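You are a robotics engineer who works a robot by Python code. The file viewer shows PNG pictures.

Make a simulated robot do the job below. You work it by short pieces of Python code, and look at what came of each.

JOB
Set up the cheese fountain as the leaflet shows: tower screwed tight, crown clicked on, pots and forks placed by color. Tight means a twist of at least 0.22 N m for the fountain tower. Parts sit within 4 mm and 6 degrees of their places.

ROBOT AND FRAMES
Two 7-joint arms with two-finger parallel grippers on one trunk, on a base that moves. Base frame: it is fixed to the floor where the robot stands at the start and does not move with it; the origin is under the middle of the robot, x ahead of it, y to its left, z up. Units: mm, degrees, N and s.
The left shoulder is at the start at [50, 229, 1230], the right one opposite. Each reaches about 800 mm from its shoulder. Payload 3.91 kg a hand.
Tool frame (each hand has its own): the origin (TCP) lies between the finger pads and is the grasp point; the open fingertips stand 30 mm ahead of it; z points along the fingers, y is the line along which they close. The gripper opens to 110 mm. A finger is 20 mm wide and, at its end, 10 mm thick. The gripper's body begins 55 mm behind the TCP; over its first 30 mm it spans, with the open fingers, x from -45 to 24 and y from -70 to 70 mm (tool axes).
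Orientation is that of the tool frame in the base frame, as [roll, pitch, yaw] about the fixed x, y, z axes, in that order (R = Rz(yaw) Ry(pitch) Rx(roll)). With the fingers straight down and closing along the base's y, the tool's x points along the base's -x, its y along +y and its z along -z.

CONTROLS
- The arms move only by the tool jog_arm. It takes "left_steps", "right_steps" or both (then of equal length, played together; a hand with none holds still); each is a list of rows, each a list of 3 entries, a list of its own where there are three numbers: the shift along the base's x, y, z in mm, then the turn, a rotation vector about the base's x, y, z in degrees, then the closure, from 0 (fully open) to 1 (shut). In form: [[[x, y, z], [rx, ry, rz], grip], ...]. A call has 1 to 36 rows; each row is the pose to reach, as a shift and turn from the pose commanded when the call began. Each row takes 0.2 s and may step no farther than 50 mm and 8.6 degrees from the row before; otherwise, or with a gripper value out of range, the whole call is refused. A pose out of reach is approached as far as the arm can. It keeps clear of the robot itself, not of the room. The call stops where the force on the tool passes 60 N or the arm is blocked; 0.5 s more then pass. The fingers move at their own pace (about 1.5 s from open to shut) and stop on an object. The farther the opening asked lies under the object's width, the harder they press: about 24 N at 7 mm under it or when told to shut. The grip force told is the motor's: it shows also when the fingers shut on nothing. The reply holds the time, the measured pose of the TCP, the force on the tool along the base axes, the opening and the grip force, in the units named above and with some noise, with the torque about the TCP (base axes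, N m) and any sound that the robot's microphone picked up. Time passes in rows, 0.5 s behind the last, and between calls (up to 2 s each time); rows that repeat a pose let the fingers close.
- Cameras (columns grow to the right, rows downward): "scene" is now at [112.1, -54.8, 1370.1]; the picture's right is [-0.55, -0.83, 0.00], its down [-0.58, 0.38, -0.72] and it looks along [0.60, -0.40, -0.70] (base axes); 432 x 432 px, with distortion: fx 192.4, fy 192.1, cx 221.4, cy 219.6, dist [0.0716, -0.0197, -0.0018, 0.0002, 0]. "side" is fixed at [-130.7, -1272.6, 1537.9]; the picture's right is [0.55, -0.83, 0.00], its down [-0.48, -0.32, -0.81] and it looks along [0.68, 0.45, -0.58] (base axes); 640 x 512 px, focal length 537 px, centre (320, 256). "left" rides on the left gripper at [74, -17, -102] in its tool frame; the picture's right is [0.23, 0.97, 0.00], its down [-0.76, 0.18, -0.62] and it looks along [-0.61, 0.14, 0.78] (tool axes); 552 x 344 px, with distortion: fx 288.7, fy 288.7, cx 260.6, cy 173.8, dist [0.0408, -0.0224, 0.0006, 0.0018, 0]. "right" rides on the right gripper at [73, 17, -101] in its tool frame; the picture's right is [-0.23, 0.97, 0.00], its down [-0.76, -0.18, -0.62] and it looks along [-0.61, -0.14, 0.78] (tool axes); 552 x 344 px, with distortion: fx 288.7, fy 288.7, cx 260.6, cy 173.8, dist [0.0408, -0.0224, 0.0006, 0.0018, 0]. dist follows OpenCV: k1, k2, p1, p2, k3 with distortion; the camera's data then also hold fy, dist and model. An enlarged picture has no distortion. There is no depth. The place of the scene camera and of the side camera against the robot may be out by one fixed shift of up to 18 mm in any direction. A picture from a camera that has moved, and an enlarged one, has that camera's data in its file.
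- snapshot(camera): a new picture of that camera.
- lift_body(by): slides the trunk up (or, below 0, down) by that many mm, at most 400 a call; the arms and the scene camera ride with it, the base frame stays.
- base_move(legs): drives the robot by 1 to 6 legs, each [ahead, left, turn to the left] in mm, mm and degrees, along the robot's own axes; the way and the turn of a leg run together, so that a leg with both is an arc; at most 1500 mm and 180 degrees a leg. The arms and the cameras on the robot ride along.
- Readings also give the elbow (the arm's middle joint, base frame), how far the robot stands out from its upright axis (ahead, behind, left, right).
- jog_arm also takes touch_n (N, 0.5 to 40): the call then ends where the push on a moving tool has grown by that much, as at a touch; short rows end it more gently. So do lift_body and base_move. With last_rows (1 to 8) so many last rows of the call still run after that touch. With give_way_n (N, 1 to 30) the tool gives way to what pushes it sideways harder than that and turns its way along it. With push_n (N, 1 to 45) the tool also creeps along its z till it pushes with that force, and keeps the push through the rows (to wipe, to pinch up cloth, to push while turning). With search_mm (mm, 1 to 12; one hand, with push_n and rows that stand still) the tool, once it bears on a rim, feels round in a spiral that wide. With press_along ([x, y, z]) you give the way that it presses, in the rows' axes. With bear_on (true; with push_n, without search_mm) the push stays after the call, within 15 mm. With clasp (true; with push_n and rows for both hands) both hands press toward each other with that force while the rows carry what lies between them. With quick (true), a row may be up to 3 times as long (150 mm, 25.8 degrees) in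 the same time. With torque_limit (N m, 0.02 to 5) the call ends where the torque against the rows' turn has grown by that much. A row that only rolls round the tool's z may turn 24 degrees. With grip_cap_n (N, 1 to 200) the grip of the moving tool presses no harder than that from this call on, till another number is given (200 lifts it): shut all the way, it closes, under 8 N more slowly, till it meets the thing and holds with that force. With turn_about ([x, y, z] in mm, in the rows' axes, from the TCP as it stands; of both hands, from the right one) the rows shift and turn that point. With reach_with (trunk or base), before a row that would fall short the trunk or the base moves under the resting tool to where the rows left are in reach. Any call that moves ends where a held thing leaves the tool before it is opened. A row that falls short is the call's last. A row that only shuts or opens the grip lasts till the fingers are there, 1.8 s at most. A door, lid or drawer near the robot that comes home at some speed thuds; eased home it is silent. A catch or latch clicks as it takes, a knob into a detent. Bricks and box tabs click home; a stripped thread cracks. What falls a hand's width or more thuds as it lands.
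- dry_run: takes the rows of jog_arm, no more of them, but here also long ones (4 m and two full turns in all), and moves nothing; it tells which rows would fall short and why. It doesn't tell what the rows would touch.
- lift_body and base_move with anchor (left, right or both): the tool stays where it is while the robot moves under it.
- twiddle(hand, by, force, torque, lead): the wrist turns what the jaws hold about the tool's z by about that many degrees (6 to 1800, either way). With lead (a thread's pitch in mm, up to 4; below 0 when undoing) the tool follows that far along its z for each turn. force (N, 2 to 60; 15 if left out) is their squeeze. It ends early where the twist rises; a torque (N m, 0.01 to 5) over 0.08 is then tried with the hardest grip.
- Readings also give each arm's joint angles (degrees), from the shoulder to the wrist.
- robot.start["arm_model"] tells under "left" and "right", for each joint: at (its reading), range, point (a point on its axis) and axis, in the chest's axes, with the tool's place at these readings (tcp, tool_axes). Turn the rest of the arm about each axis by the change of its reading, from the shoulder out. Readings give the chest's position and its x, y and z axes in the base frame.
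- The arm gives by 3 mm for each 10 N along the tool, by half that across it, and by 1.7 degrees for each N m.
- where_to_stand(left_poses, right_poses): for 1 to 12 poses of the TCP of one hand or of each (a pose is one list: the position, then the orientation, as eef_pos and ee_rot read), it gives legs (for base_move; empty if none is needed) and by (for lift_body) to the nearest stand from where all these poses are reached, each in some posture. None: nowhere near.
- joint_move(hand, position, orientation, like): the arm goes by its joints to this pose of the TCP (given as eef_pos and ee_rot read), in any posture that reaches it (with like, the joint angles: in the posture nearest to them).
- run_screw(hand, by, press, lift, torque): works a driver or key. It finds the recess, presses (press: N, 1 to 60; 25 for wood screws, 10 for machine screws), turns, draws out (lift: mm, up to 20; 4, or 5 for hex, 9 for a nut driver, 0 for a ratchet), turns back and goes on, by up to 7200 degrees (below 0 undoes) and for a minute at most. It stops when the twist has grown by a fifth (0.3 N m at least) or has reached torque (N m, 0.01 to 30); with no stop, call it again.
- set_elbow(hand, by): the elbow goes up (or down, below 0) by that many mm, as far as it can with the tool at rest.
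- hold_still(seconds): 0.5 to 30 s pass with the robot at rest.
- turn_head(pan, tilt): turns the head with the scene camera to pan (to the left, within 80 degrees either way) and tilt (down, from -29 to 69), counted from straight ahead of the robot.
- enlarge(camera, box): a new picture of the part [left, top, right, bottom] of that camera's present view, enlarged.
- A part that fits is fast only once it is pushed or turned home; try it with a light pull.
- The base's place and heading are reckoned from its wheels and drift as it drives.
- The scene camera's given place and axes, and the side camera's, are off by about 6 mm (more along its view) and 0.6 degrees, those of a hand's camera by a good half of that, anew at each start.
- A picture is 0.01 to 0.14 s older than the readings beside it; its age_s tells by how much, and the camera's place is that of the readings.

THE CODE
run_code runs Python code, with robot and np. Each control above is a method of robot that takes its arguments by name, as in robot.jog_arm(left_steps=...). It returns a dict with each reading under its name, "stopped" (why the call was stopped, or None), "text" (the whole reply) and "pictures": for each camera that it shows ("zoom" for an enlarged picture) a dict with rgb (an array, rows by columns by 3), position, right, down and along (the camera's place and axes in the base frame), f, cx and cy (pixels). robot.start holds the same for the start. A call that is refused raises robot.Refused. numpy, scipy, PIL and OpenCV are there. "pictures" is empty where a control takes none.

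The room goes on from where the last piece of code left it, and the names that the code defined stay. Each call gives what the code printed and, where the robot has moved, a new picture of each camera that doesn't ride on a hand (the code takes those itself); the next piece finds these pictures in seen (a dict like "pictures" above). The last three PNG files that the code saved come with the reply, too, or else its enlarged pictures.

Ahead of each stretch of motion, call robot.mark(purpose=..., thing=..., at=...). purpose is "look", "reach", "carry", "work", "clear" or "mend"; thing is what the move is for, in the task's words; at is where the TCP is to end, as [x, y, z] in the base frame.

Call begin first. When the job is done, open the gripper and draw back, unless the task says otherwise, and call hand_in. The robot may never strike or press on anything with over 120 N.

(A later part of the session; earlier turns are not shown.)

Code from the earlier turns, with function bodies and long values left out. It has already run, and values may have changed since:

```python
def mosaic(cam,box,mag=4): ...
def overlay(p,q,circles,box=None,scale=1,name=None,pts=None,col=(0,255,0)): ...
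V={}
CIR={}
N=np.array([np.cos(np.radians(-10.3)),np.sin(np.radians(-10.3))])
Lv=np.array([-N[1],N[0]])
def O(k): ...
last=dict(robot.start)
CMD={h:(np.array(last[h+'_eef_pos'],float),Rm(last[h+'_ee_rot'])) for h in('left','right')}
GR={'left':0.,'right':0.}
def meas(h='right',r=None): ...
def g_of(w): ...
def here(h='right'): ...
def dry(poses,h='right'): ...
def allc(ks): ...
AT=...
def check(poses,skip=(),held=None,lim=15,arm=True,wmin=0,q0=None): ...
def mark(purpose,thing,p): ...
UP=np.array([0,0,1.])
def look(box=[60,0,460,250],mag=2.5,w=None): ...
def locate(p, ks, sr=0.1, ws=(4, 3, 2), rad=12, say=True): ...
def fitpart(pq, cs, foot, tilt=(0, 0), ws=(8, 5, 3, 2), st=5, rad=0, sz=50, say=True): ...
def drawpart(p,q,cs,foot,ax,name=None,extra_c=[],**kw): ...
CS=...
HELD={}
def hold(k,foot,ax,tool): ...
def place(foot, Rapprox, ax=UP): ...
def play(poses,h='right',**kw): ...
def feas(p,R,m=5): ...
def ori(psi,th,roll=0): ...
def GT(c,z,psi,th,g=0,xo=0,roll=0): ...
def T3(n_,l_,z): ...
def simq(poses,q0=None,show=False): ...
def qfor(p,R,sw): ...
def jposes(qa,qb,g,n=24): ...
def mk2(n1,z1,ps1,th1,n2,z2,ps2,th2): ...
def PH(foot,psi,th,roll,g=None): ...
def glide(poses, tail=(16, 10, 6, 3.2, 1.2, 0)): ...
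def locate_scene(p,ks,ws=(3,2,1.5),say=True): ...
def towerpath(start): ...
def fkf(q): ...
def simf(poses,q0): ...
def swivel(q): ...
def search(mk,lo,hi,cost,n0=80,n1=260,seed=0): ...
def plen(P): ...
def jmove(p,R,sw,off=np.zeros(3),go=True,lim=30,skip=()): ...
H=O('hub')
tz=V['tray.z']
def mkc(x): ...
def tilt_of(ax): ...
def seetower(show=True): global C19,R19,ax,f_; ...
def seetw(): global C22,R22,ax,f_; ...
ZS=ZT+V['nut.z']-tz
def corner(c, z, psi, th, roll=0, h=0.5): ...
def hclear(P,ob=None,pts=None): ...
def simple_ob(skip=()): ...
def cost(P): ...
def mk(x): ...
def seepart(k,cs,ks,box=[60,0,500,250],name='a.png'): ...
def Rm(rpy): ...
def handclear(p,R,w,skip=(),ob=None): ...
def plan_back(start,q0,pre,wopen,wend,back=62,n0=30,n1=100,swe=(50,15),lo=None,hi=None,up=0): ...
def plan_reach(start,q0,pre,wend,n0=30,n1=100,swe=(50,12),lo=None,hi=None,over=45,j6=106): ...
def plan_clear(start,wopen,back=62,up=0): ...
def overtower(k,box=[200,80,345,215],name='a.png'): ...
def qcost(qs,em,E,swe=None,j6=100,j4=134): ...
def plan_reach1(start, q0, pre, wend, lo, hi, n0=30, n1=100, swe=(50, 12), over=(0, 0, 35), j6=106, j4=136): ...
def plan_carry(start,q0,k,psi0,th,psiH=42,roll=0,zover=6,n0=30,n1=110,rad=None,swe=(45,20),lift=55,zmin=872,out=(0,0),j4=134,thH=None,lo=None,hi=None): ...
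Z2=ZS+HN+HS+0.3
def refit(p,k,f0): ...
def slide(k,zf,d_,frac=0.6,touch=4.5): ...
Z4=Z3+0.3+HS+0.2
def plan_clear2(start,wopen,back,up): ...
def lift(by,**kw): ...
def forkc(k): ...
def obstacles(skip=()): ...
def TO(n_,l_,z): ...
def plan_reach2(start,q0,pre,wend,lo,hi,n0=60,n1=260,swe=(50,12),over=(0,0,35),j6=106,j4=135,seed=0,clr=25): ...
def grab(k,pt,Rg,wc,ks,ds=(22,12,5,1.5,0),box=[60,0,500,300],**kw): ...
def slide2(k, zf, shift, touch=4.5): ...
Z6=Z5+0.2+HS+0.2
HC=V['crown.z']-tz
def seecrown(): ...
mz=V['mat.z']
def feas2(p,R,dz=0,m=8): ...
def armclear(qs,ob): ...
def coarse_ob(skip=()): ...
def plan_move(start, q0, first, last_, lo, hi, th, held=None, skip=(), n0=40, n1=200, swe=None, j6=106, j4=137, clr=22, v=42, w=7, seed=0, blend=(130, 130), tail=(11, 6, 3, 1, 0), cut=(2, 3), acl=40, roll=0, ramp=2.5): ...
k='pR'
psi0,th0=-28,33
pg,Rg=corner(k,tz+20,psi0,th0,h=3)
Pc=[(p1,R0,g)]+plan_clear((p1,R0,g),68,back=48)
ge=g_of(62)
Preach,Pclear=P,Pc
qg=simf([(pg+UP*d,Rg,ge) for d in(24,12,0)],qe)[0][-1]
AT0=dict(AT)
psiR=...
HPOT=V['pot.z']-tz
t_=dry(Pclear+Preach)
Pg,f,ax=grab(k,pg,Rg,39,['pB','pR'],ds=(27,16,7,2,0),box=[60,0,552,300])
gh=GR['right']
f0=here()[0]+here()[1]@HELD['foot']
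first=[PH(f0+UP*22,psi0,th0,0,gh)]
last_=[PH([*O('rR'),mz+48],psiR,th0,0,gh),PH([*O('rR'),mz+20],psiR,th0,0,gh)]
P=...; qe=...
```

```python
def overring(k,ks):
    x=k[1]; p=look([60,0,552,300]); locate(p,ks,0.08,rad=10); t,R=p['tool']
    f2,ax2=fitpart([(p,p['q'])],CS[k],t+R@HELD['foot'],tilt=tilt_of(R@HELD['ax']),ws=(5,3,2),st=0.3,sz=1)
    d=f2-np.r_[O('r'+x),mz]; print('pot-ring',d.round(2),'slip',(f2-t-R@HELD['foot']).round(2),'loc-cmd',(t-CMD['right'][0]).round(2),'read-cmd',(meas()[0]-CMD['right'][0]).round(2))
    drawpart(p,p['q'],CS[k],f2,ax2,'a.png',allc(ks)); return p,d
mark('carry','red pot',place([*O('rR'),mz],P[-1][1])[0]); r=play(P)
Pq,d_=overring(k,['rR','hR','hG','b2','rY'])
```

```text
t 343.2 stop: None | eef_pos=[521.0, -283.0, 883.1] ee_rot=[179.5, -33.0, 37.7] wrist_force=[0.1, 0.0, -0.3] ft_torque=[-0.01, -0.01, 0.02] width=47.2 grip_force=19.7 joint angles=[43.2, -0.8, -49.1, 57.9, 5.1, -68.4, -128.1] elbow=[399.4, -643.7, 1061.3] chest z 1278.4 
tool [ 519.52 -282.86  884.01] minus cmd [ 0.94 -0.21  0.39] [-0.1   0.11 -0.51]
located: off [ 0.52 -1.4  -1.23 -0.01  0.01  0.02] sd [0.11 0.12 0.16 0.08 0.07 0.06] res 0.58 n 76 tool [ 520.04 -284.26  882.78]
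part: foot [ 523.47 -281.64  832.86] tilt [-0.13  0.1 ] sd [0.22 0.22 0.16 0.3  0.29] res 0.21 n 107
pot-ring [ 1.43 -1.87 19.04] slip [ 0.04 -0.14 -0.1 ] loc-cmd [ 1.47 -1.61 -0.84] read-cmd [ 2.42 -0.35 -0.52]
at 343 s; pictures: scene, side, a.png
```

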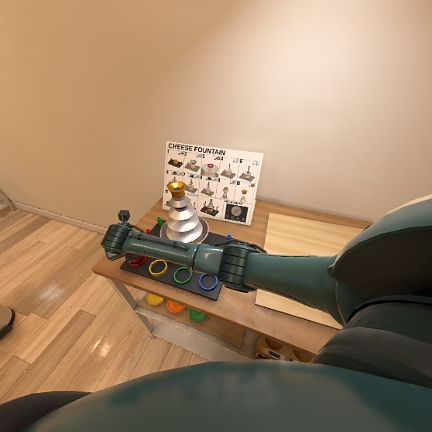

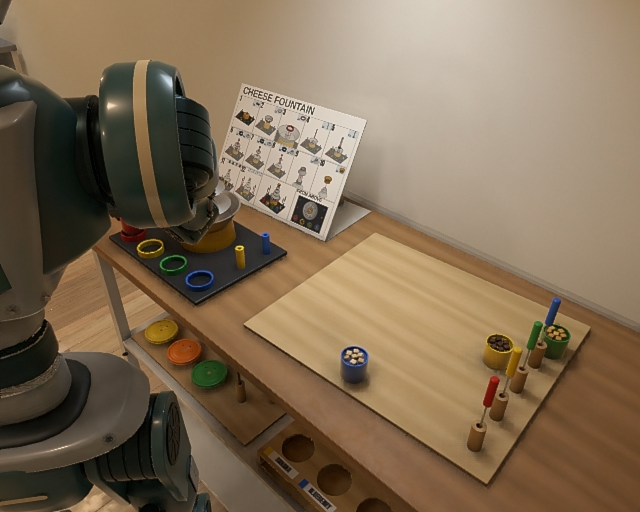

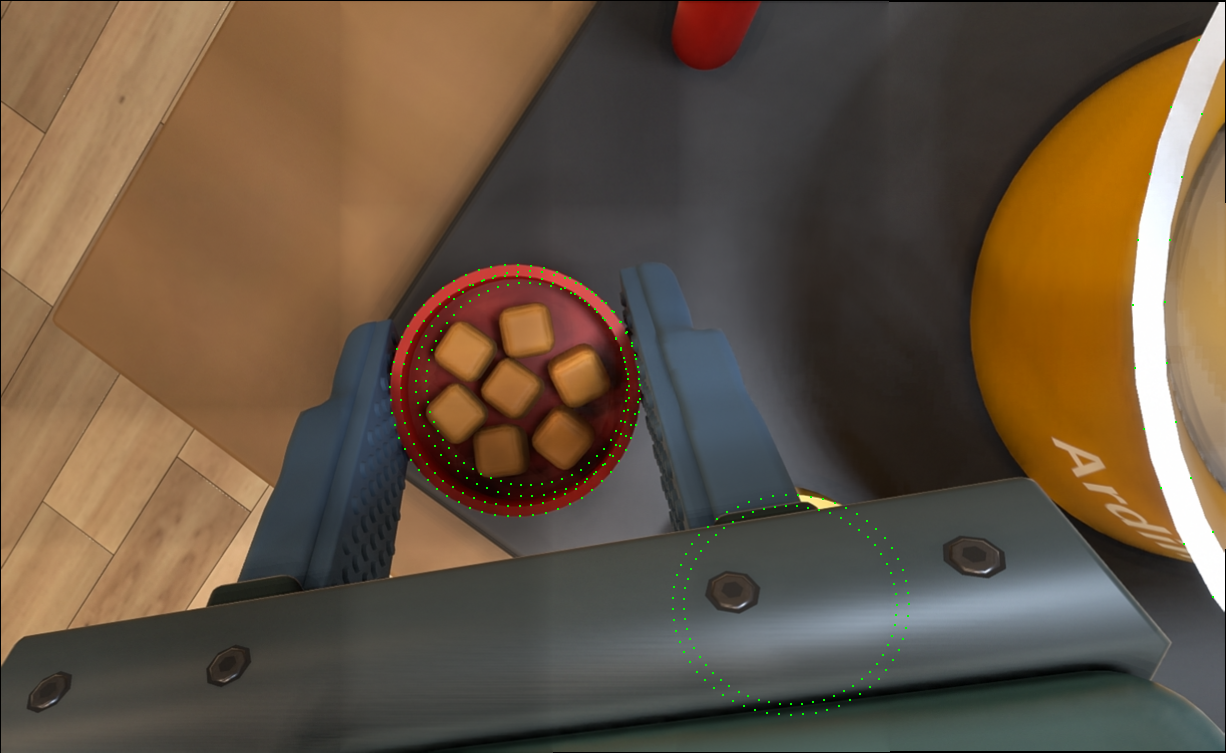

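```python
print(CIR['basebot'],CIR['b2'],CIR['hR'],CIR['rRb'],CIR['rY'])
for x in 'RYGB': CIR['h'+x+'b']=[('h'+x,'mat.z','hold.ro',None)]
def overring(k,ks,p=None):
    x=k[1]; p=p or look([60,0,552,300]); locate(p,ks,0.08,rad=10); t,R=p['tool']
    f2,ax2=fitpart([(p,p['q'])],CS[k],t+R@HELD['foot'],tilt=tilt_of(R@HELD['ax']),ws=(5,3,2),st=0.3,sz=1)
    d=f2-np.r_[O('r'+x),mz]; print('pot-ring',d.round(2),'slip',(f2-t-R@HELD['foot']).round(2),'loc-cmd',(t-CMD['right'][0]).round(2),'read-cmd',(meas()[0]-CMD['right'][0]).round(2))
    drawpart(p,p['q'],CS[k],f2,ax2,'a.png',allc(ks)); return p,d
Pq,d_=overring(k,['hRb','basebot','b2','rY'],Pq)
```

```text
[('hub', 'mat.z', 'base.rb', (-45, 30))] [('b2', 'b2.z', 'bowl.ro', None), ('b2', 'b2.z', 'bowl.ri', None)] [('hR', 'hold.z', 'hold.ro', None)] [('rR', 'mat.z', 'ring.ro', (-60, 60))] [('rY', 'ring.z', 'ring.ro', None), ('rY', 'ring.z', 'ring.ri', None)]
located: off [ 0.5  -1.24 -1.02 -0.07 -0.03  0.03] sd [0.14 0.15 0.2  0.06 0.07 0.06] res 0.2 n 71 tool [ 520.02 -284.09  882.99]
part: foot [ 523.49 -281.53  833.08] tilt [-0.19  0.06] sd [0.22 0.22 0.16 0.3  0.29] res 0.2 n 108
pot-ring [ 1.45 -1.76 19.26] slip [ 0.05 -0.14 -0.09] loc-cmd [ 1.44 -1.44 -0.63] read-cmd [ 2.42 -0.35 -0.52]
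at 343 s; pictures: a.png
```

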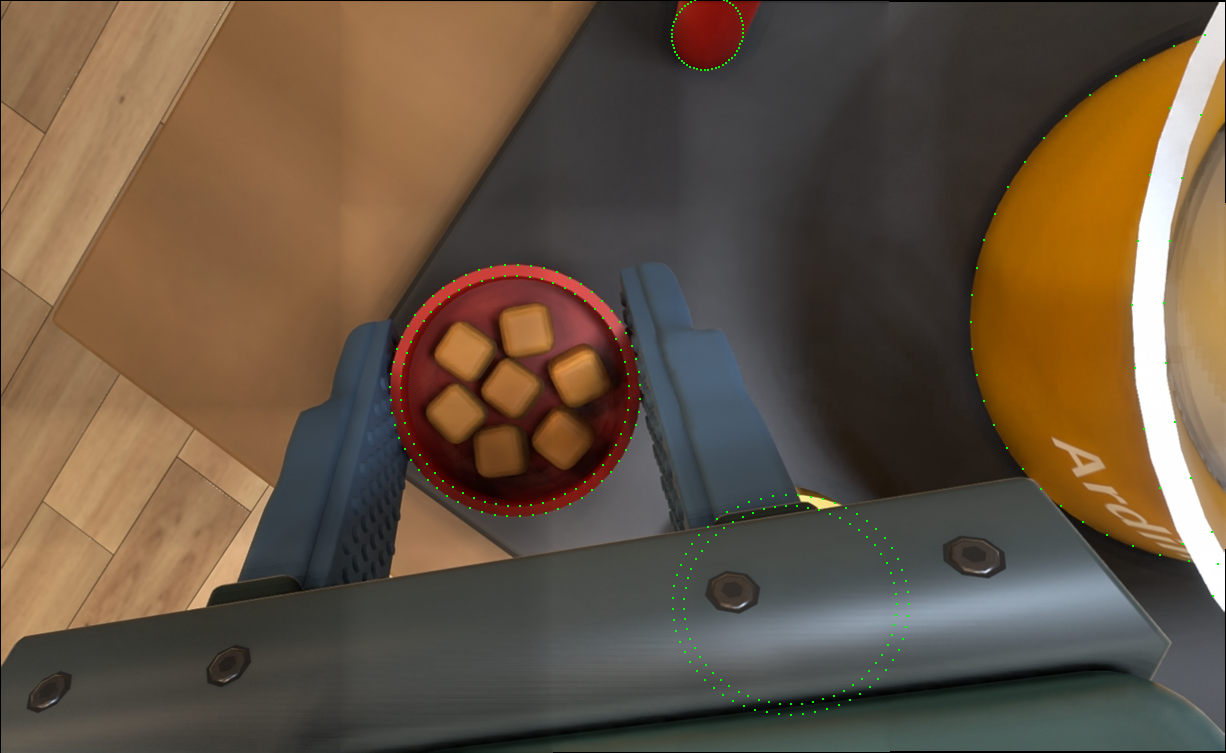

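```python
def setpot(k,off,ks,touch=4):
    x=k[1]; CMD['right']=(CMD['right'][0]+off,CMD['right'][1]); Rc=CMD['right'][1]; g=GR['right']
    Pd=[(*place([*O('r'+x),mz+z],Rc),g) for z in (18,15.5,12,8,4,1.5,-0.5,-3)]
    r=play(Pd,touch_n=touch)
    z=meas()[0][2]; CMD['right']=(np.r_[Pd[-1][0][:2],z if r['stopped'] else Pd[-1][0][2]],Pd[-1][1])
    return overring(k,ks)
Pq,d_=setpot(k,np.array([1.2,-1.1,-0.5]),['hRb','basebot','b2'])
```

```text
t 345.0 stop: None | eef_pos=[518.3, -280.7, 864.9] ee_rot=[179.7, -33.1, 38.1] wrist_force=[0.0, 0.7, 2.7] ft_torque=[0.0, 0.04, 0.0] width=47.2 grip_force=19.1 joint angles=[43.0, -2.1, -49.8, 53.3, 4.5, -64.2, -127.7] elbow=[393.6, -635.7, 1062.4] chest z 1278.5 
tool [ 518.9  -280.25  863.94] minus cmd [0.32 2.4  3.32] [0.2  0.03 0.04]
located: off [-0.76 -1.32  0.08 -0.02  0.01  0.05] sd [0.17 0.15 0.34 0.08 0.08 0.06] res 0.08 n 46 tool [ 518.14 -281.57  864.02]
part: foot [ 521.62 -278.69  814.19] tilt [0.16 0.01] sd [0.22 0.22 0.15 0.3  0.29] res 0.18 n 108
pot-ring [-0.42  1.08  0.37] slip [ 0.05 -0.16 -0.04] loc-cmd [-0.44  1.08  3.4 ] read-cmd [-0.28  1.95  4.28]
at 345 s; pictures: scene, side, a.png
```

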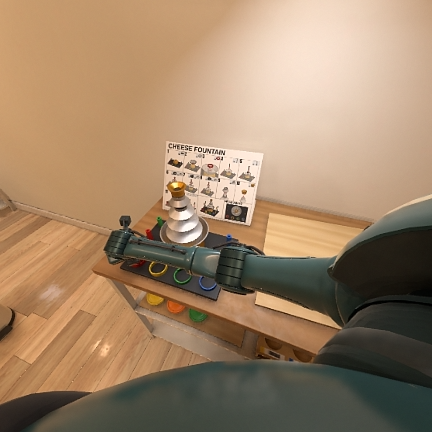

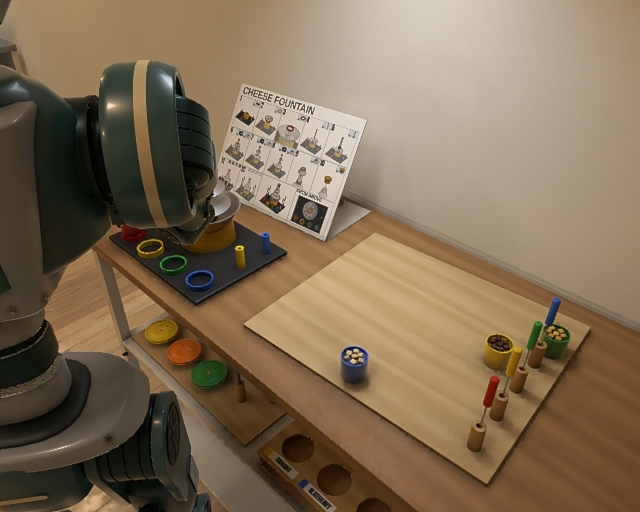

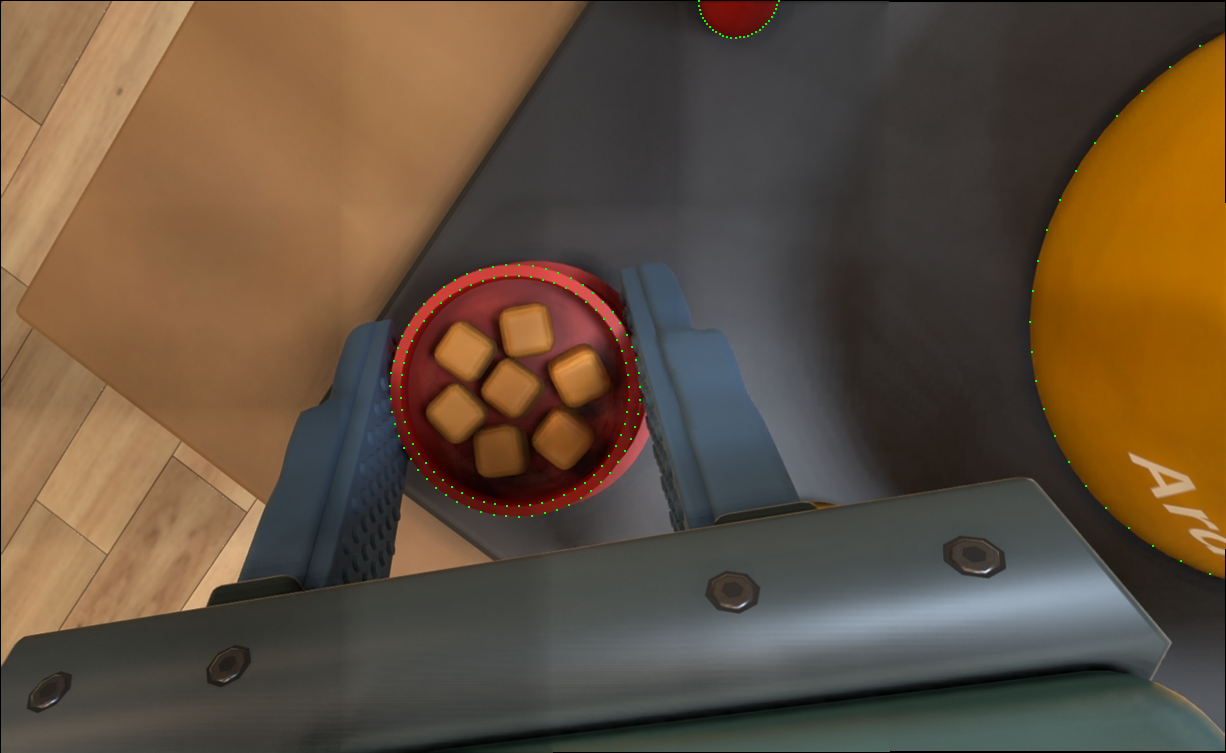

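```python
CMD['right']=(CMD['right'][0]+[-0.3,0.6,1.8],CMD['right'][1])
AT['pR']=np.r_[O('rR')+d_[:2],mz]
k='pY'; psi0,th0=-72,33
pg,Rg=corner(k,tz+20,psi0,th0,h=3); print(handclear(pg,Rg,60,(k,)),feas(pg,Rg))
Pc=plan_clear(here(),62,back=40,up=10); q1=simf(Pc,last['right_joint angles'])[0][-1]; print(q1,swivel(q1))
ge=g_of(60)
P,qe=plan_move(Pc[-1],q1,[],[(pg+TO(0,28,62),Rg,ge),(pg+UP*34,Rg,ge)],[510,-480,920,0,25,600,-850,900,-60,25],[590,-330,980,45,40,780,-580,1000,10,40],th0,swe=(45,15),tail=(9,4,1,0),clr=30,cut=(1,4))
check(Pc+P,lim=28); t_=dry(Pc+P)
```

```text
[('standG', (15.0, 'fing')), ('fG', (26.6, 'fing'))] d 499 sw -20..110 at 50: [-25.  34.  49.  78.   8. -81. -98.] ez 1049
[  40.83    1.75  -49.46   68.37    4.97  -74.93 -127.67] 34.04449385895178
search 21.0 [ 528. -345.  935.   30.   28.  717. -580.  938.   -6.   25.]
path 27 [-33.  40.  48.  83.  17. -85. -93.] sw 60.0 [ -33.    3.  -49.   71.    1. -105. -127.] [ 40.  43.  48. 120.  18. -77. -91.] 0.6
clear: fing-rR 3.6@0.0, fing-pR 6.4@0.01, fing-pY 10.2@0.99, fing-table 17.8@0.0, fing-standG 21.1@0.99, fing-bowl 23.0@0.16, fing-fG 26.6@0.99
joints end [-33.  39.  48.  83.  16. -85. -93.] min [ -33.   -2.  -50.   54.    1. -105. -128.] max [ 43.  43.  48. 120.  17. -64. -92.] err 0.2
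32 rows: every row is in reach
at 345 s; pictures: scene, side
```

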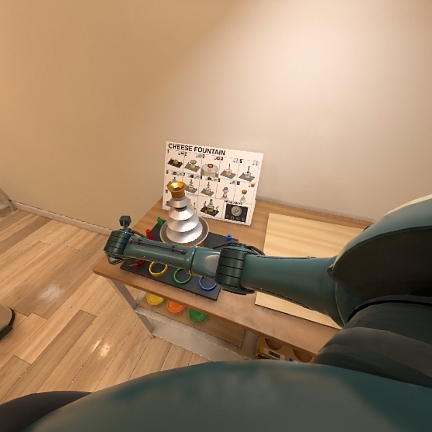

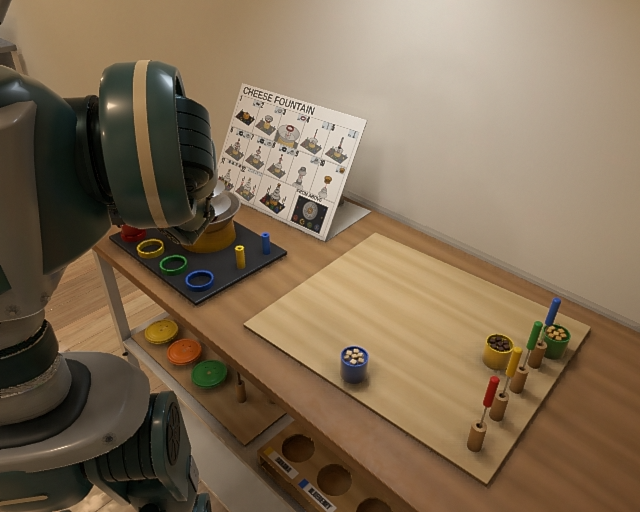

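```python
mark('clear','red pot',Pc[-1][0]); r=play(Pc)
mark('reach','yellow pot',pg); r=play(P)
for x in 'RYGB': CIR['st'+x]=[('st'+x,'tray.z','st.r',None),('st'+x,'st.z','st.r',None)]
V['st.r']=11.0; V['st.z']=856.8
Pk,fk_=seepart(k,CS[k],['pY','pG'],box=[0,0,552,300]); F4=Pk
overlay(Pk,Pk['q'],allc(['pY','pG','stB','stG','stY']),name='a.png')
```

```text
t 346.7 stop: None | eef_pos=[500.7, -295.6, 903.1] ee_rot=[179.2, -32.9, 38.5] wrist_force=[0.0, -0.2, 0.4] ft_torque=[-0.06, -0.07, 0.01] width=62.4 grip_force=0.1 joint angles=[40.4, 0.9, -48.6, 68.0, 3.9, -75.5, -128.2] elbow=[395.5, -657.1, 1050.2] chest z 1276.8 
t 352.4 stop: None | eef_pos=[625.2, -1136.7, 893.3] ee_rot=[179.6, -32.8, -80.6] wrist_force=[0.2, 0.8, -0.3] ft_torque=[-0.01, -0.05, 0.0] width=60.0 grip_force=0.1 joint angles=[-32.4, 37.8, 49.3, 84.5, 15.3, -86.1, -94.5] elbow=[312.0, -1037.1, 1072.4] chest z 1277.1 
tool [  626.81 -1137.35   891.94] minus cmd [-2.16 -0.62 -1.55] [0.14 0.35 0.18]
located: off [ 0.52  0.9   0.18  0.02  0.02 -0.1 ] sd [0.07 0.07 0.17 0.07 0.07 0.04] res 0.14 n 120 tool [  627.33 -1136.45   892.12]
located-read [ 2.13  0.25 -1.18] located-cmd [-1.64  0.28 -1.38] [0.17 0.37 0.08]
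part: foot [  629.75 -1141.61   808.79] tilt [-0.  0.] sd [0.05 0.05 0.14 0.05 0.05] res 0.17 n 144
pY moved [ 0.    0.01 -0.09]
at 352 s; pictures: scene, side, a.png
```

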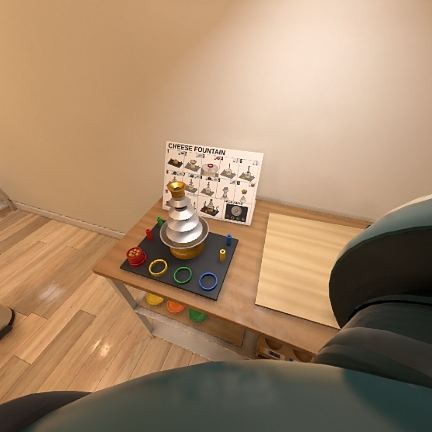

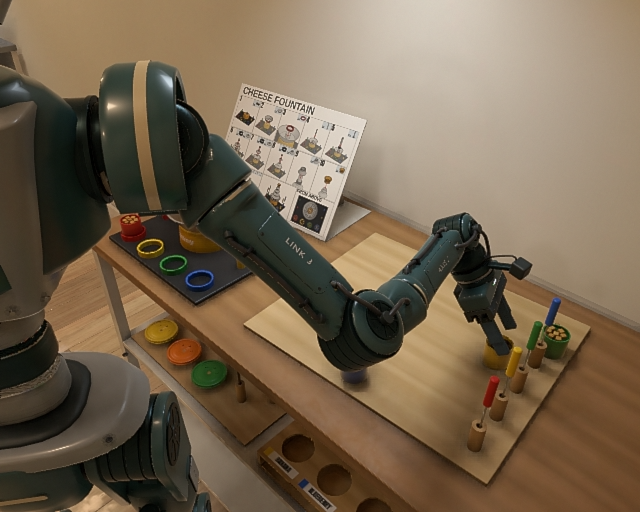

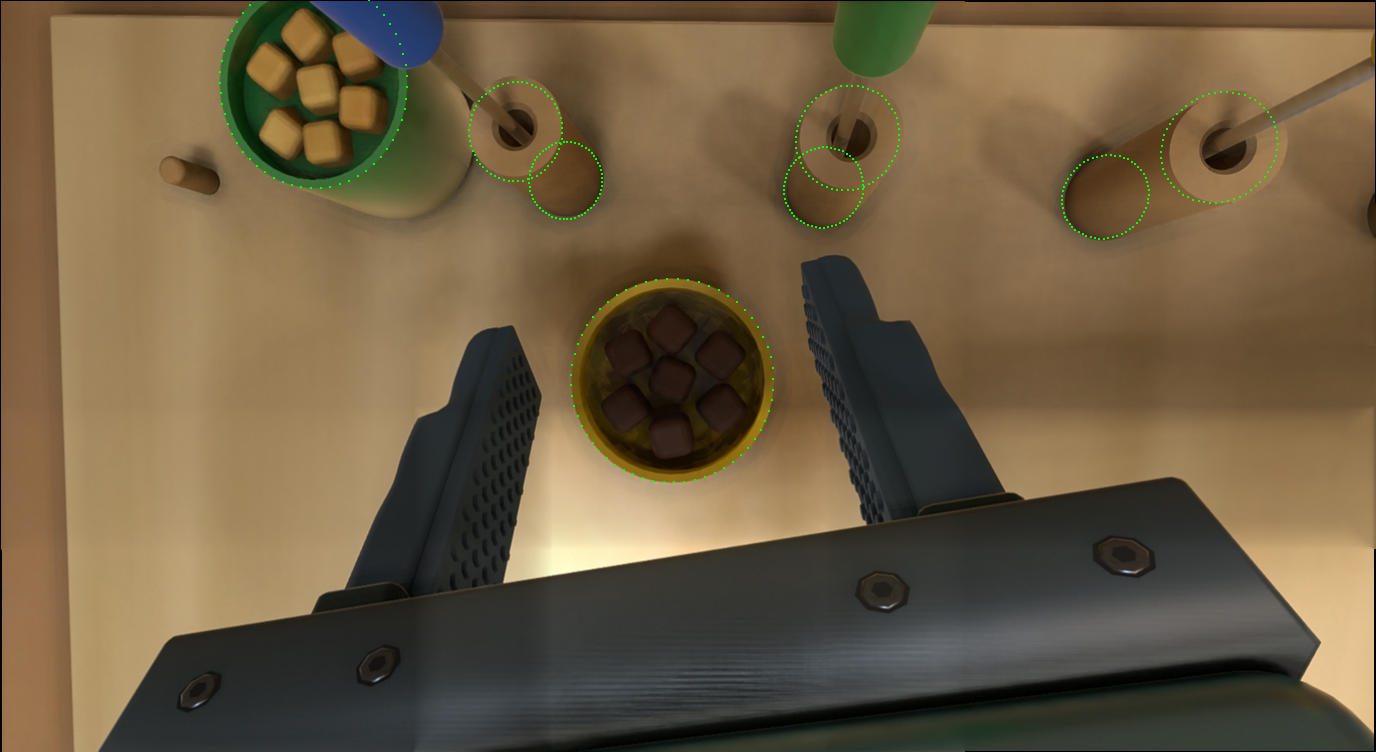

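```python
F4=look([0,0,552,130],4); F4['tool']=Pk['tool']; locate(F4,['pY','pG'],0.08,rad=10)
CMD['right']=(CMD['right'][0]+[-1.0,0.2,-1.0],CMD['right'][1])
Pg,f,ax=grab(k,pg,Rg,38,['pY','pG'],ds=(27,16,7,2,0),box=[0,0,552,300]); F5=Pg
f=f+HPOT*(ax-UP); hold(k,f,UP,Pg['tool']); print(HELD['foot'])
gh=GR['right']; f0=here()[0]+here()[1]@HELD['foot']; psiR=28
first=[PH(f0+TO(0,4,22),psi0,th0,0,gh)]; last_=[PH([*(O('rY')-4*N),mz+48],psiR,th0,0,gh),PH([*O('rY'),mz+20],psiR,th0,0,gh)]
P,qe=plan_move(here(),last['right_joint angles'],first,last_,[660,-900,850,-65,510,-520,850,0],[800,-650,920,20,590,-400,920,40],th0,held=HELD['pts'],v=36,w=6,j4=136,cut=(3,4),clr=27)
check(P,held=HELD['pts'],lim=28,wmin=48); dry(P)
```

```text
tool [  626.81 -1137.35   891.94] minus cmd [-2.16 -0.62 -1.55] [0.14 0.35 0.18]
located: off [ 0.51  0.87  0.02  0.   -0.   -0.08] sd [0.09 0.07 0.25 0.08 0.08 0.03] res 0.13 n 70 tool [  627.32 -1136.48   891.96]
clear: 
joints end [-29.  38.  45.  78.  13. -81. -93.] min [-31.  38.  45.  78.  13. -85. -94.] max [-29.  38.  48.  83.  15. -81. -93.] err 0.2
t 354.2 stop: None | eef_pos=[626.9, -1136.6, 858.4] ee_rot=[179.5, -32.8, -80.6] wrist_force=[-0.7, -0.4, 1.1] ft_torque=[-0.03, 0.03, -0.03] width=47.3 grip_force=20.6 joint angles=[-29.0, 36.6, 46.1, 78.9, 12.7, -81.3, -94.1] elbow=[315.7, -1022.4, 1062.1] chest z 1277.5 
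tool [  627.5  -1137.65   858.69] minus cmd [-1.47 -0.92 -0.8 ] [ 0.03  0.46 -0.03]
located: off [ 1.5   1.06 -0.67  0.04  0.02 -0.04] sd [0.07 0.05 0.14 0.08 0.07 0.04] res 0.2 n 88 tool [  629.   -1136.58   858.02]
located-cmd [ 0.03  0.14 -1.47]
part: foot [  629.65 -1141.74   808.58] tilt [-0.22  0.08] sd [0.66 0.59 0.18 0.81 0.89] res 0.19 n 105
pY moved [-0.1  -0.13 -0.31]
[-22.6   -0.34  44.27]
search 19.6 [ 746. -841.  850.  -42.  554. -412.  857.   23.]
path 29 [  28.    1.  -40.   79.  -11.  -85. -117.] sw 21.0 [ -35.    1.  -40.   79.  -13. -101. -118.] [ 28.  37.  47. 128.  14. -82. -94.] 0.5
clear: held-rY 4.8@0.99, held-table 8.1@0.0, fing-bowl 13.7@0.88, fing-standG 18.8@0.0, fing-rY 23.4@0.99, held-bowl 23.8@0.87, fing-pR 26.5@0.99, held-rB 26.9@0.64, fing-table 27.0@0.0
joints end [  28.    1.  -40.   79.  -11.  -85. -117.] min [ -35.    1.  -40.   79.  -13. -101. -118.] max [ 28.  37.  47. 128.  14. -82. -94.] err 0.2
29 rows: every row is in reach
at 354 s; pictures: scene, side, b.png
```

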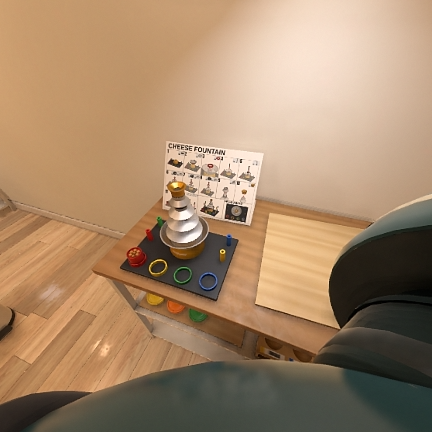

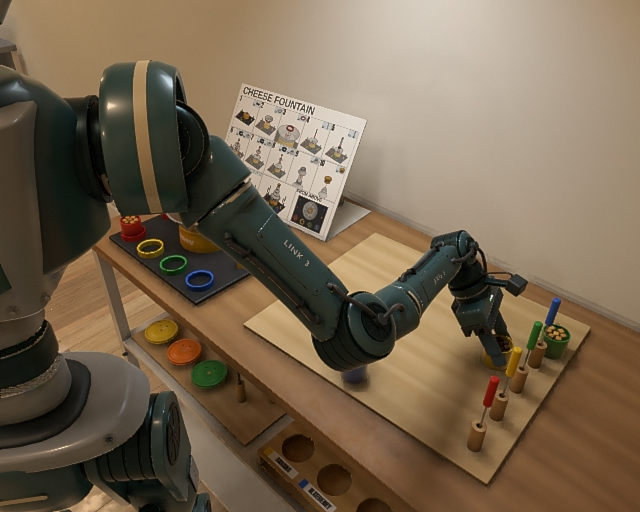

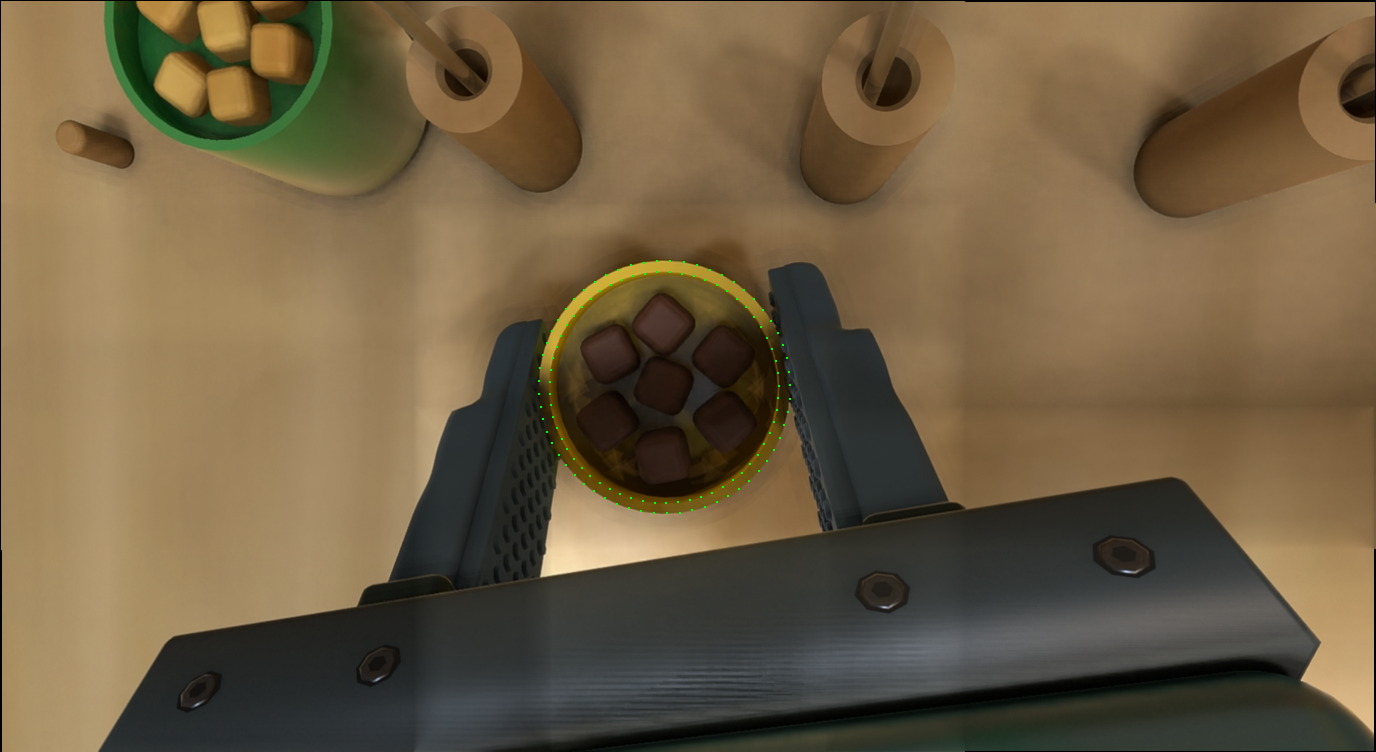

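```python
psiR=24
last_=[PH([*(O('rY')-15*N-10*Lv),mz+42],psiR,th0,0,gh),PH([*O('rY'),mz+20],psiR,th0,0,gh)]
P,qe=plan_move(here(),last['right_joint angles'],first,last_,[660,-900,850,-65,510,-520,850,0],[800,-650,920,20,560,-400,900,30],th0,held=HELD['pts'],v=36,w=6,j4=136,cut=(3,4),clr=27,swe=(30,10))
check(P,held=HELD['pts'],lim=28,wmin=48); t_=dry(P)
cl=hclear(P[3:],[o for o in obstacles() if o[0] in('bowl','pR','pB')]); print(cl)
if cl>17 and 'every row' in t_:
    mark('carry','yellow pot',place([*O('rY'),mz],P[-1][1])[0]); r=play(P)
    Pq,d_=overring(k,['basebot','b2','pRn'] if 'pRn' in CIR else ['basebot','b2','hRb'])
```

```text
search 19.4 [ 705. -778.  852.  -42.  560. -423.  857.   16.]
path 29 [  29.    1.  -41.   77.  -11.  -87. -113.] sw 22.0 [ -33.    1.  -42.   77.  -14. -106. -113.] [ 29.  37.  47. 127.  14. -82. -90.] 0.5
clear: held-rY 4.8@0.99, held-table 8.0@0.0, fing-standG 18.8@0.0, fing-bowl 21.8@0.99, fing-rY 23.4@0.99, fing-pR 26.5@0.99, fing-table 26.9@0.0, held-rB 27.0@0.65, held-rG 27.1@0.87
joints end [  29.    1.  -41.   77.  -12.  -87. -113.] min [ -33.    1.  -41.   77.  -15. -106. -113.] max [ 29.  37.  47. 127.  14. -82. -90.] err 0.2
29 rows: every row is in reach
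23.94833333124558
t 360.4 stop: None | eef_pos=[497.1, -366.8, 883.6] ee_rot=[179.1, -33.0, 15.1] wrist_force=[-0.2, 0.6, -0.1] ft_torque=[-0.02, 0.0, 0.01] width=47.2 grip_force=20.4 joint angles=[29.7, 0.5, -42.1, 76.8, -11.2, -87.7, -111.4] elbow=[366.2, -690.4, 1015.9] chest z 1277.4 
tool [ 498.11 -366.19  882.91] minus cmd [ 1.39  0.67 -0.35] [-0.12 -0.31 -0.38]
located: off [-0.76 -0.13 -0.54 -0.03 -0.05 -0.  ] sd [0.2  0.28 0.76 0.07 0.06 0.08] res 0.37 n 40 tool [ 497.34 -366.32  882.37]
part: foot [ 502.49 -365.21  832.9 ] tilt [-0.19 -0.34] sd [0.22 0.23 0.16 0.3  0.29] res 0.22 n 102
pot-ring [ 0.89  0.41 19.09] slip [-0.05  0.04 -0.05] loc-cmd [ 0.62  0.54 -0.89] read-cmd [0.38 0.06 0.34]
at 360 s; pictures: scene, side, a.png
```

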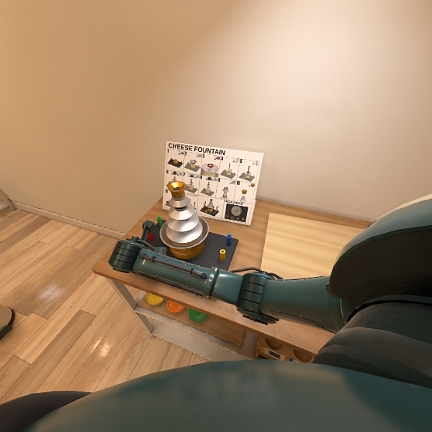

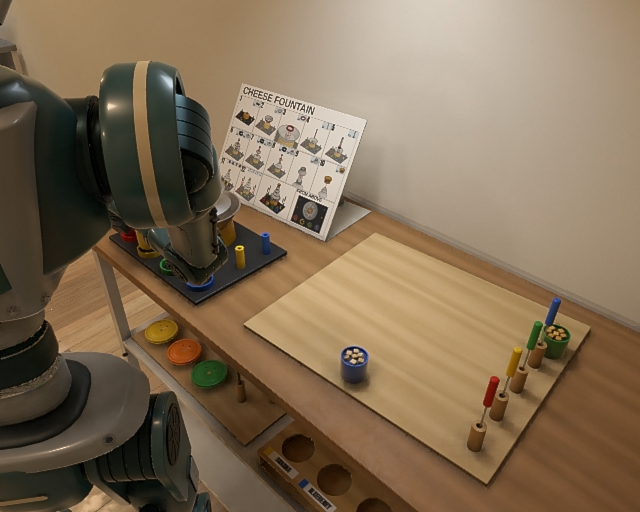

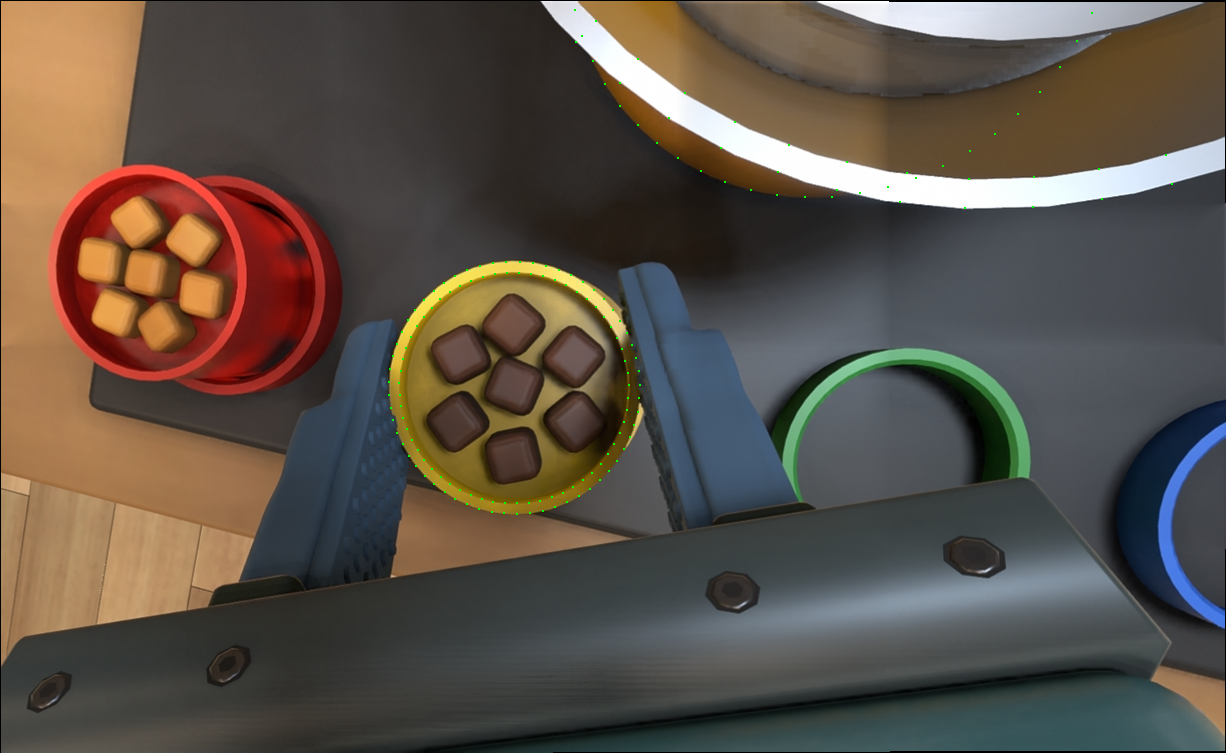

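```python
Pq,d_=overring(k,['rG','rB','b2','basebot'],Pq)
fr,axr=fitpart([(Pq,Pq['q'])],CS['pR'],AT['pR'],ws=(5,3,2),st=0.05,sz=1); print('red pot',fr-np.r_[O('rR'),mz])
if np.abs(d_[:2]).max()<1.6:
    Pq,d_=setpot(k,np.r_[0.5*d_[:2],-0.3],['rG','rB','b2'])
```

```text
located: off [-1.01 -0.28  0.1  -0.07 -0.03  0.07] sd [0.1  0.13 0.34 0.06 0.05 0.05] res 0.4 n 113 tool [ 497.09 -366.47  883.01]
part: foot [ 502.21 -365.38  833.53] tilt [-0.22 -0.3 ] sd [0.22 0.23 0.16 0.3  0.29] res 0.24 n 104
pot-ring [ 0.61  0.23 19.72] slip [-0.05  0.04 -0.05] loc-cmd [ 0.37  0.39 -0.26] read-cmd [0.38 0.06 0.34]
part: foot [ 521.64 -278.6   814.37] tilt [ 0. -0.] sd [0.05 0.13 0.17 0.05 0.05] res 0.11 n 144
red pot [-0.4   1.17  0.56]
t 362.8 stop: stopped in row 8 (right hand): the force on the tool changed by as much as was asked; the commanded pose now lies on the row's line, as far along as the tool got | eef_pos=[494.9, -365.8, 865.2] ee_rot=[179.2, -33.0, 15.0] wrist_force=[-0.7, -0.4, -0.2] ft_torque=[0.04, 0.06, -0.01] width=47.2 grip_force=20.8 joint angles=[29.0, 0.3, -42.8, 74.0, -11.7, -84.7, -110.0] elbow=[364.2, -691.6, 1011.4] chest z 1277.3 
  off by [-1.82  1.06  4.94] 0.54
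tool [ 495.   -366.83  863.81] minus cmd [-1.72  0.03 -1.39] [-0.15 -0.25 -0.43]
located: off [ 0.42 -0.28 -0.42 -0.05 -0.01  0.07] sd [0.13 0.18 0.42 0.07 0.07 0.06] res 0.41 n 89 tool [ 495.42 -367.11  863.39]
part: foot [ 500.48 -366.06  813.98] tilt [-0.21 -0.26] sd [0.22 0.23 0.16 0.3  0.29] res 0.19 n 106
pot-ring [-1.12 -0.44  0.16] slip [-0.05  0.    0.02] loc-cmd [-1.3  -0.25 -1.81] read-cmd [-1.82  1.06  0.  ]
at 363 s; pictures: scene, side, a.png
```

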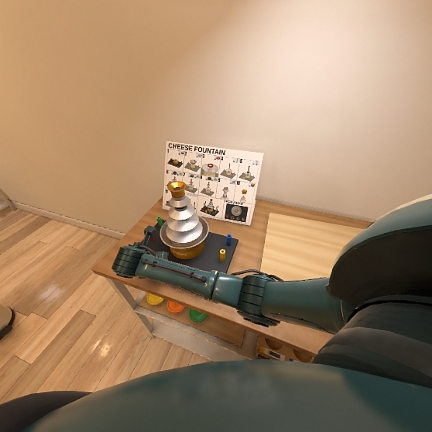

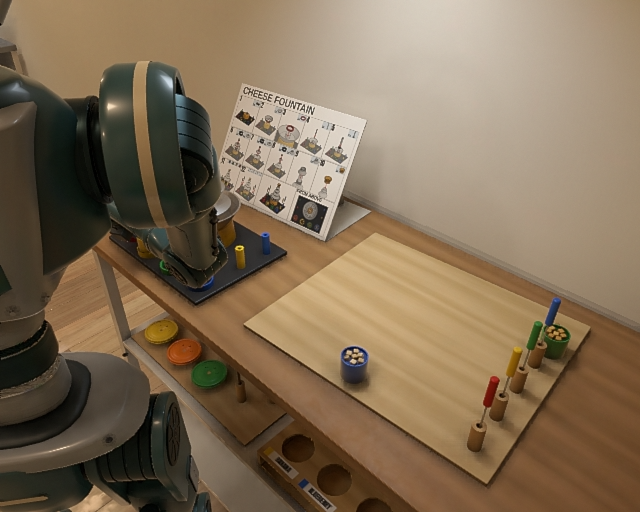

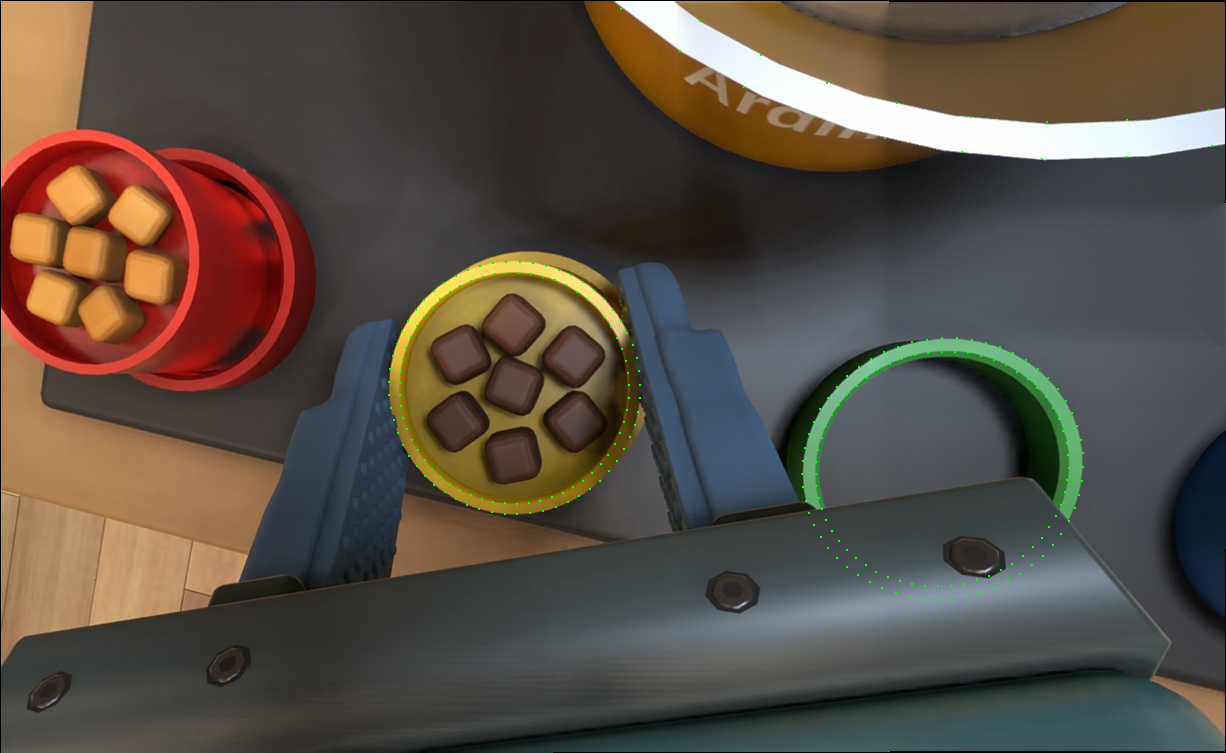

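```python
CMD['right']=(CMD['right'][0]+[-0.9,0,-1.0],CMD['right'][1])
AT['pY']=np.r_[O('rY')+d_[:2],mz]
k='pB'; psi0,th0=-50,30
pg,Rg=corner(k,tz+20,psi0,th0,h=3); print(feas(pg,Rg),feas(pg+UP*34,Rg))
Pc=plan_clear(here(),62,back=42,up=6); q1=simf(Pc,last['right_joint angles'])[0][-1]; print(q1,swivel(q1))
ge=g_of(62)
P,qe=plan_move(Pc[-1],q1,[],[(pg+TO(8,20,56),Rg,ge),(pg+UP*34,Rg,ge)],[510,-520,890,-10,20,580,-800,890,-45,20],[590,-380,960,35,40,700,-580,960,10,40],th0,swe=(45,15),tail=(9,4,1,0),clr=28,cut=(1,4),j4=136)
check(Pc+P,lim=28); t_=dry(Pc+P)
qg=simf([(pg+UP*d,Rg,ge) for d in(24,12,0)],qe)[0][-1]; print(qg.round())
AT0=dict(AT); hold(k,AT[k],UP,(pg,Rg)); gh=g_of(48)
try:
    f0=AT0[k]; psiR=22
    first=[PH(f0+UP*20,psi0,th0,0,gh)]; last_=[PH([*(O('rB')-12*Lv),mz+40],psiR,th0,0,gh),PH([*O('rB'),mz+20],psiR,th0,0,gh)]
    P2,qe2=plan_move((pg,Rg,gh),qg,first,last_,[590,-760,838,-45],[700,-560,880,20],th0,held=HELD['pts'],v=36,w=6,j4=137,cut=(3,4),clr=20,n0=20,n1=80)
    check(P2,held=HELD['pts'],q0=qg,lim=25)
finally: AT.update(AT0)
```

```text
d 301 sw 20..90 at 50: [-45.   6.  30. 128.  -5. -86. -95.] ez 1049 d 274 sw 15..80 at 50: [-46.   7.  33. 134.  -2. -91. -96.] ez 1054
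[  28.05    0.81  -43.01   84.1   -11.61  -93.35 -111.83] 21.580332565169346
search 16.1 [ 547. -380.  939.   30.   27.  677. -674.  890.  -27.   20.]
path 21 [-51.  15.  29. 134.   1. -92. -87.] sw 60.0 [ -51.    2.  -43.   87.  -11. -106. -119.] [ 27.  27.  29. 137.   6. -92. -87.] 0.8
clear: fing-rY 4.9@0.0, fing-pY 6.8@0.01, fing-pB 10.9@0.99, fing-table 19.4@0.0, fing-pR 20.4@0.0, fing-rR 20.7@0.0, fing-bowl 26.4@0.11
joints end [-51.  14.  29. 134.   1. -92. -87.] min [ -51.    1.  -43.   74.  -12. -106. -119.] max [ 29.  27.  29. 137.   6. -84. -87.] err 0.2
26 rows: every row is in reach
[-50.  14.  26. 128.  -2. -86. -85.]
search 10.3 [ 598. -650.  842.  -12.]
path 19 [   1.   18.  -30.  116.  -11.  -94. -119.] sw 21.0 [ -50.   14.  -30.  116.  -14. -100. -119.] [  1.  23.  27. 136.  -1. -88. -85.] 0.5
clear: held-rB 4.8@0.98, held-table 7.0@0.0, fing-rB 24.8@0.98
joints end [   1.   18.  -29.  116.  -11.  -94. -119.] min [ -50.   14.  -29.  116.  -14. -100. -119.] max [  1.  23.  27. 136.  -1. -87. -85.] err 0.2
at 363 s; pictures: scene, side
```

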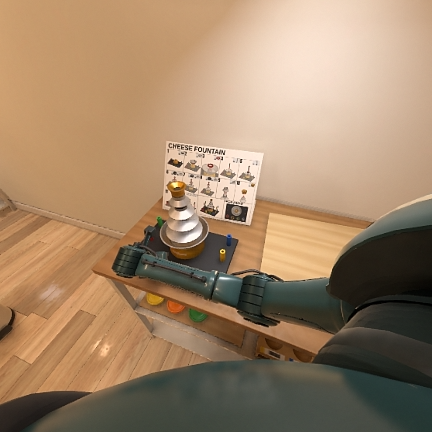

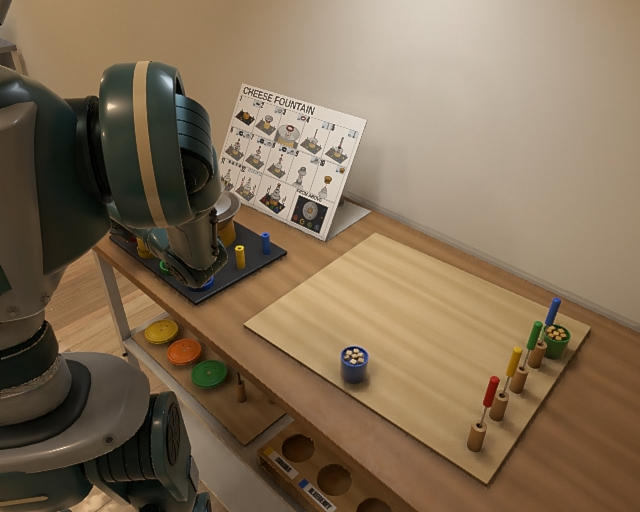

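```python
mark('clear','yellow pot',Pc[-1][0]); r=play(Pc)
mark('reach','blue pot',pg); r=play(P)
Pk,fk_=seepart(k,CS[k],['pB','stR','stY'],box=[0,0,552,300]); F6=Pk
```

```text
t 364.7 stop: None | eef_pos=[471.9, -371.4, 904.5] ee_rot=[179.2, -33.0, 15.0] wrist_force=[0.0, 0.1, -0.3] ft_torque=[0.0, 0.04, 0.02] width=61.7 grip_force=0.1 joint angles=[28.3, 0.3, -43.5, 83.5, -12.1, -93.7, -111.1] elbow=[355.5, -694.5, 1012.4] chest z 1277.4 
t 369.1 stop: None | eef_pos=[454.7, -945.7, 892.4] ee_rot=[179.5, -30.0, -58.6] wrist_force=[0.6, 0.0, 0.0] ft_torque=[-0.02, 0.03, 0.0] width=61.7 grip_force=0.1 joint angles=[-50.9, 14.2, 29.0, 134.3, 0.9, -91.9, -86.9] elbow=[154.0, -1024.4, 1073.9] chest z 1277.6 
tool [ 454.42 -946.08  890.81] minus cmd [ 0.23 -0.25 -3.06] [-0.17  0.38  0.04]
located: off [ 0.46 -0.16  1.02  0.    0.    0.  ] sd [0.08 0.08 0.25 0.08 0.08 0.08] res 0.12 n 72 tool [ 454.88 -946.24  891.83]
located-read [ 0.18 -0.54 -0.57] located-cmd [ 0.69 -0.4  -2.04] [-0.17  0.38  0.04]
part: foot [ 455.89 -948.7   808.91] tilt [ 0. -0.] sd [0.05 0.05 0.14 0.05 0.05] res 0.18 n 144
pB moved [-0.03  0.    0.02]
at 369 s; pictures: scene, side, a.png
```

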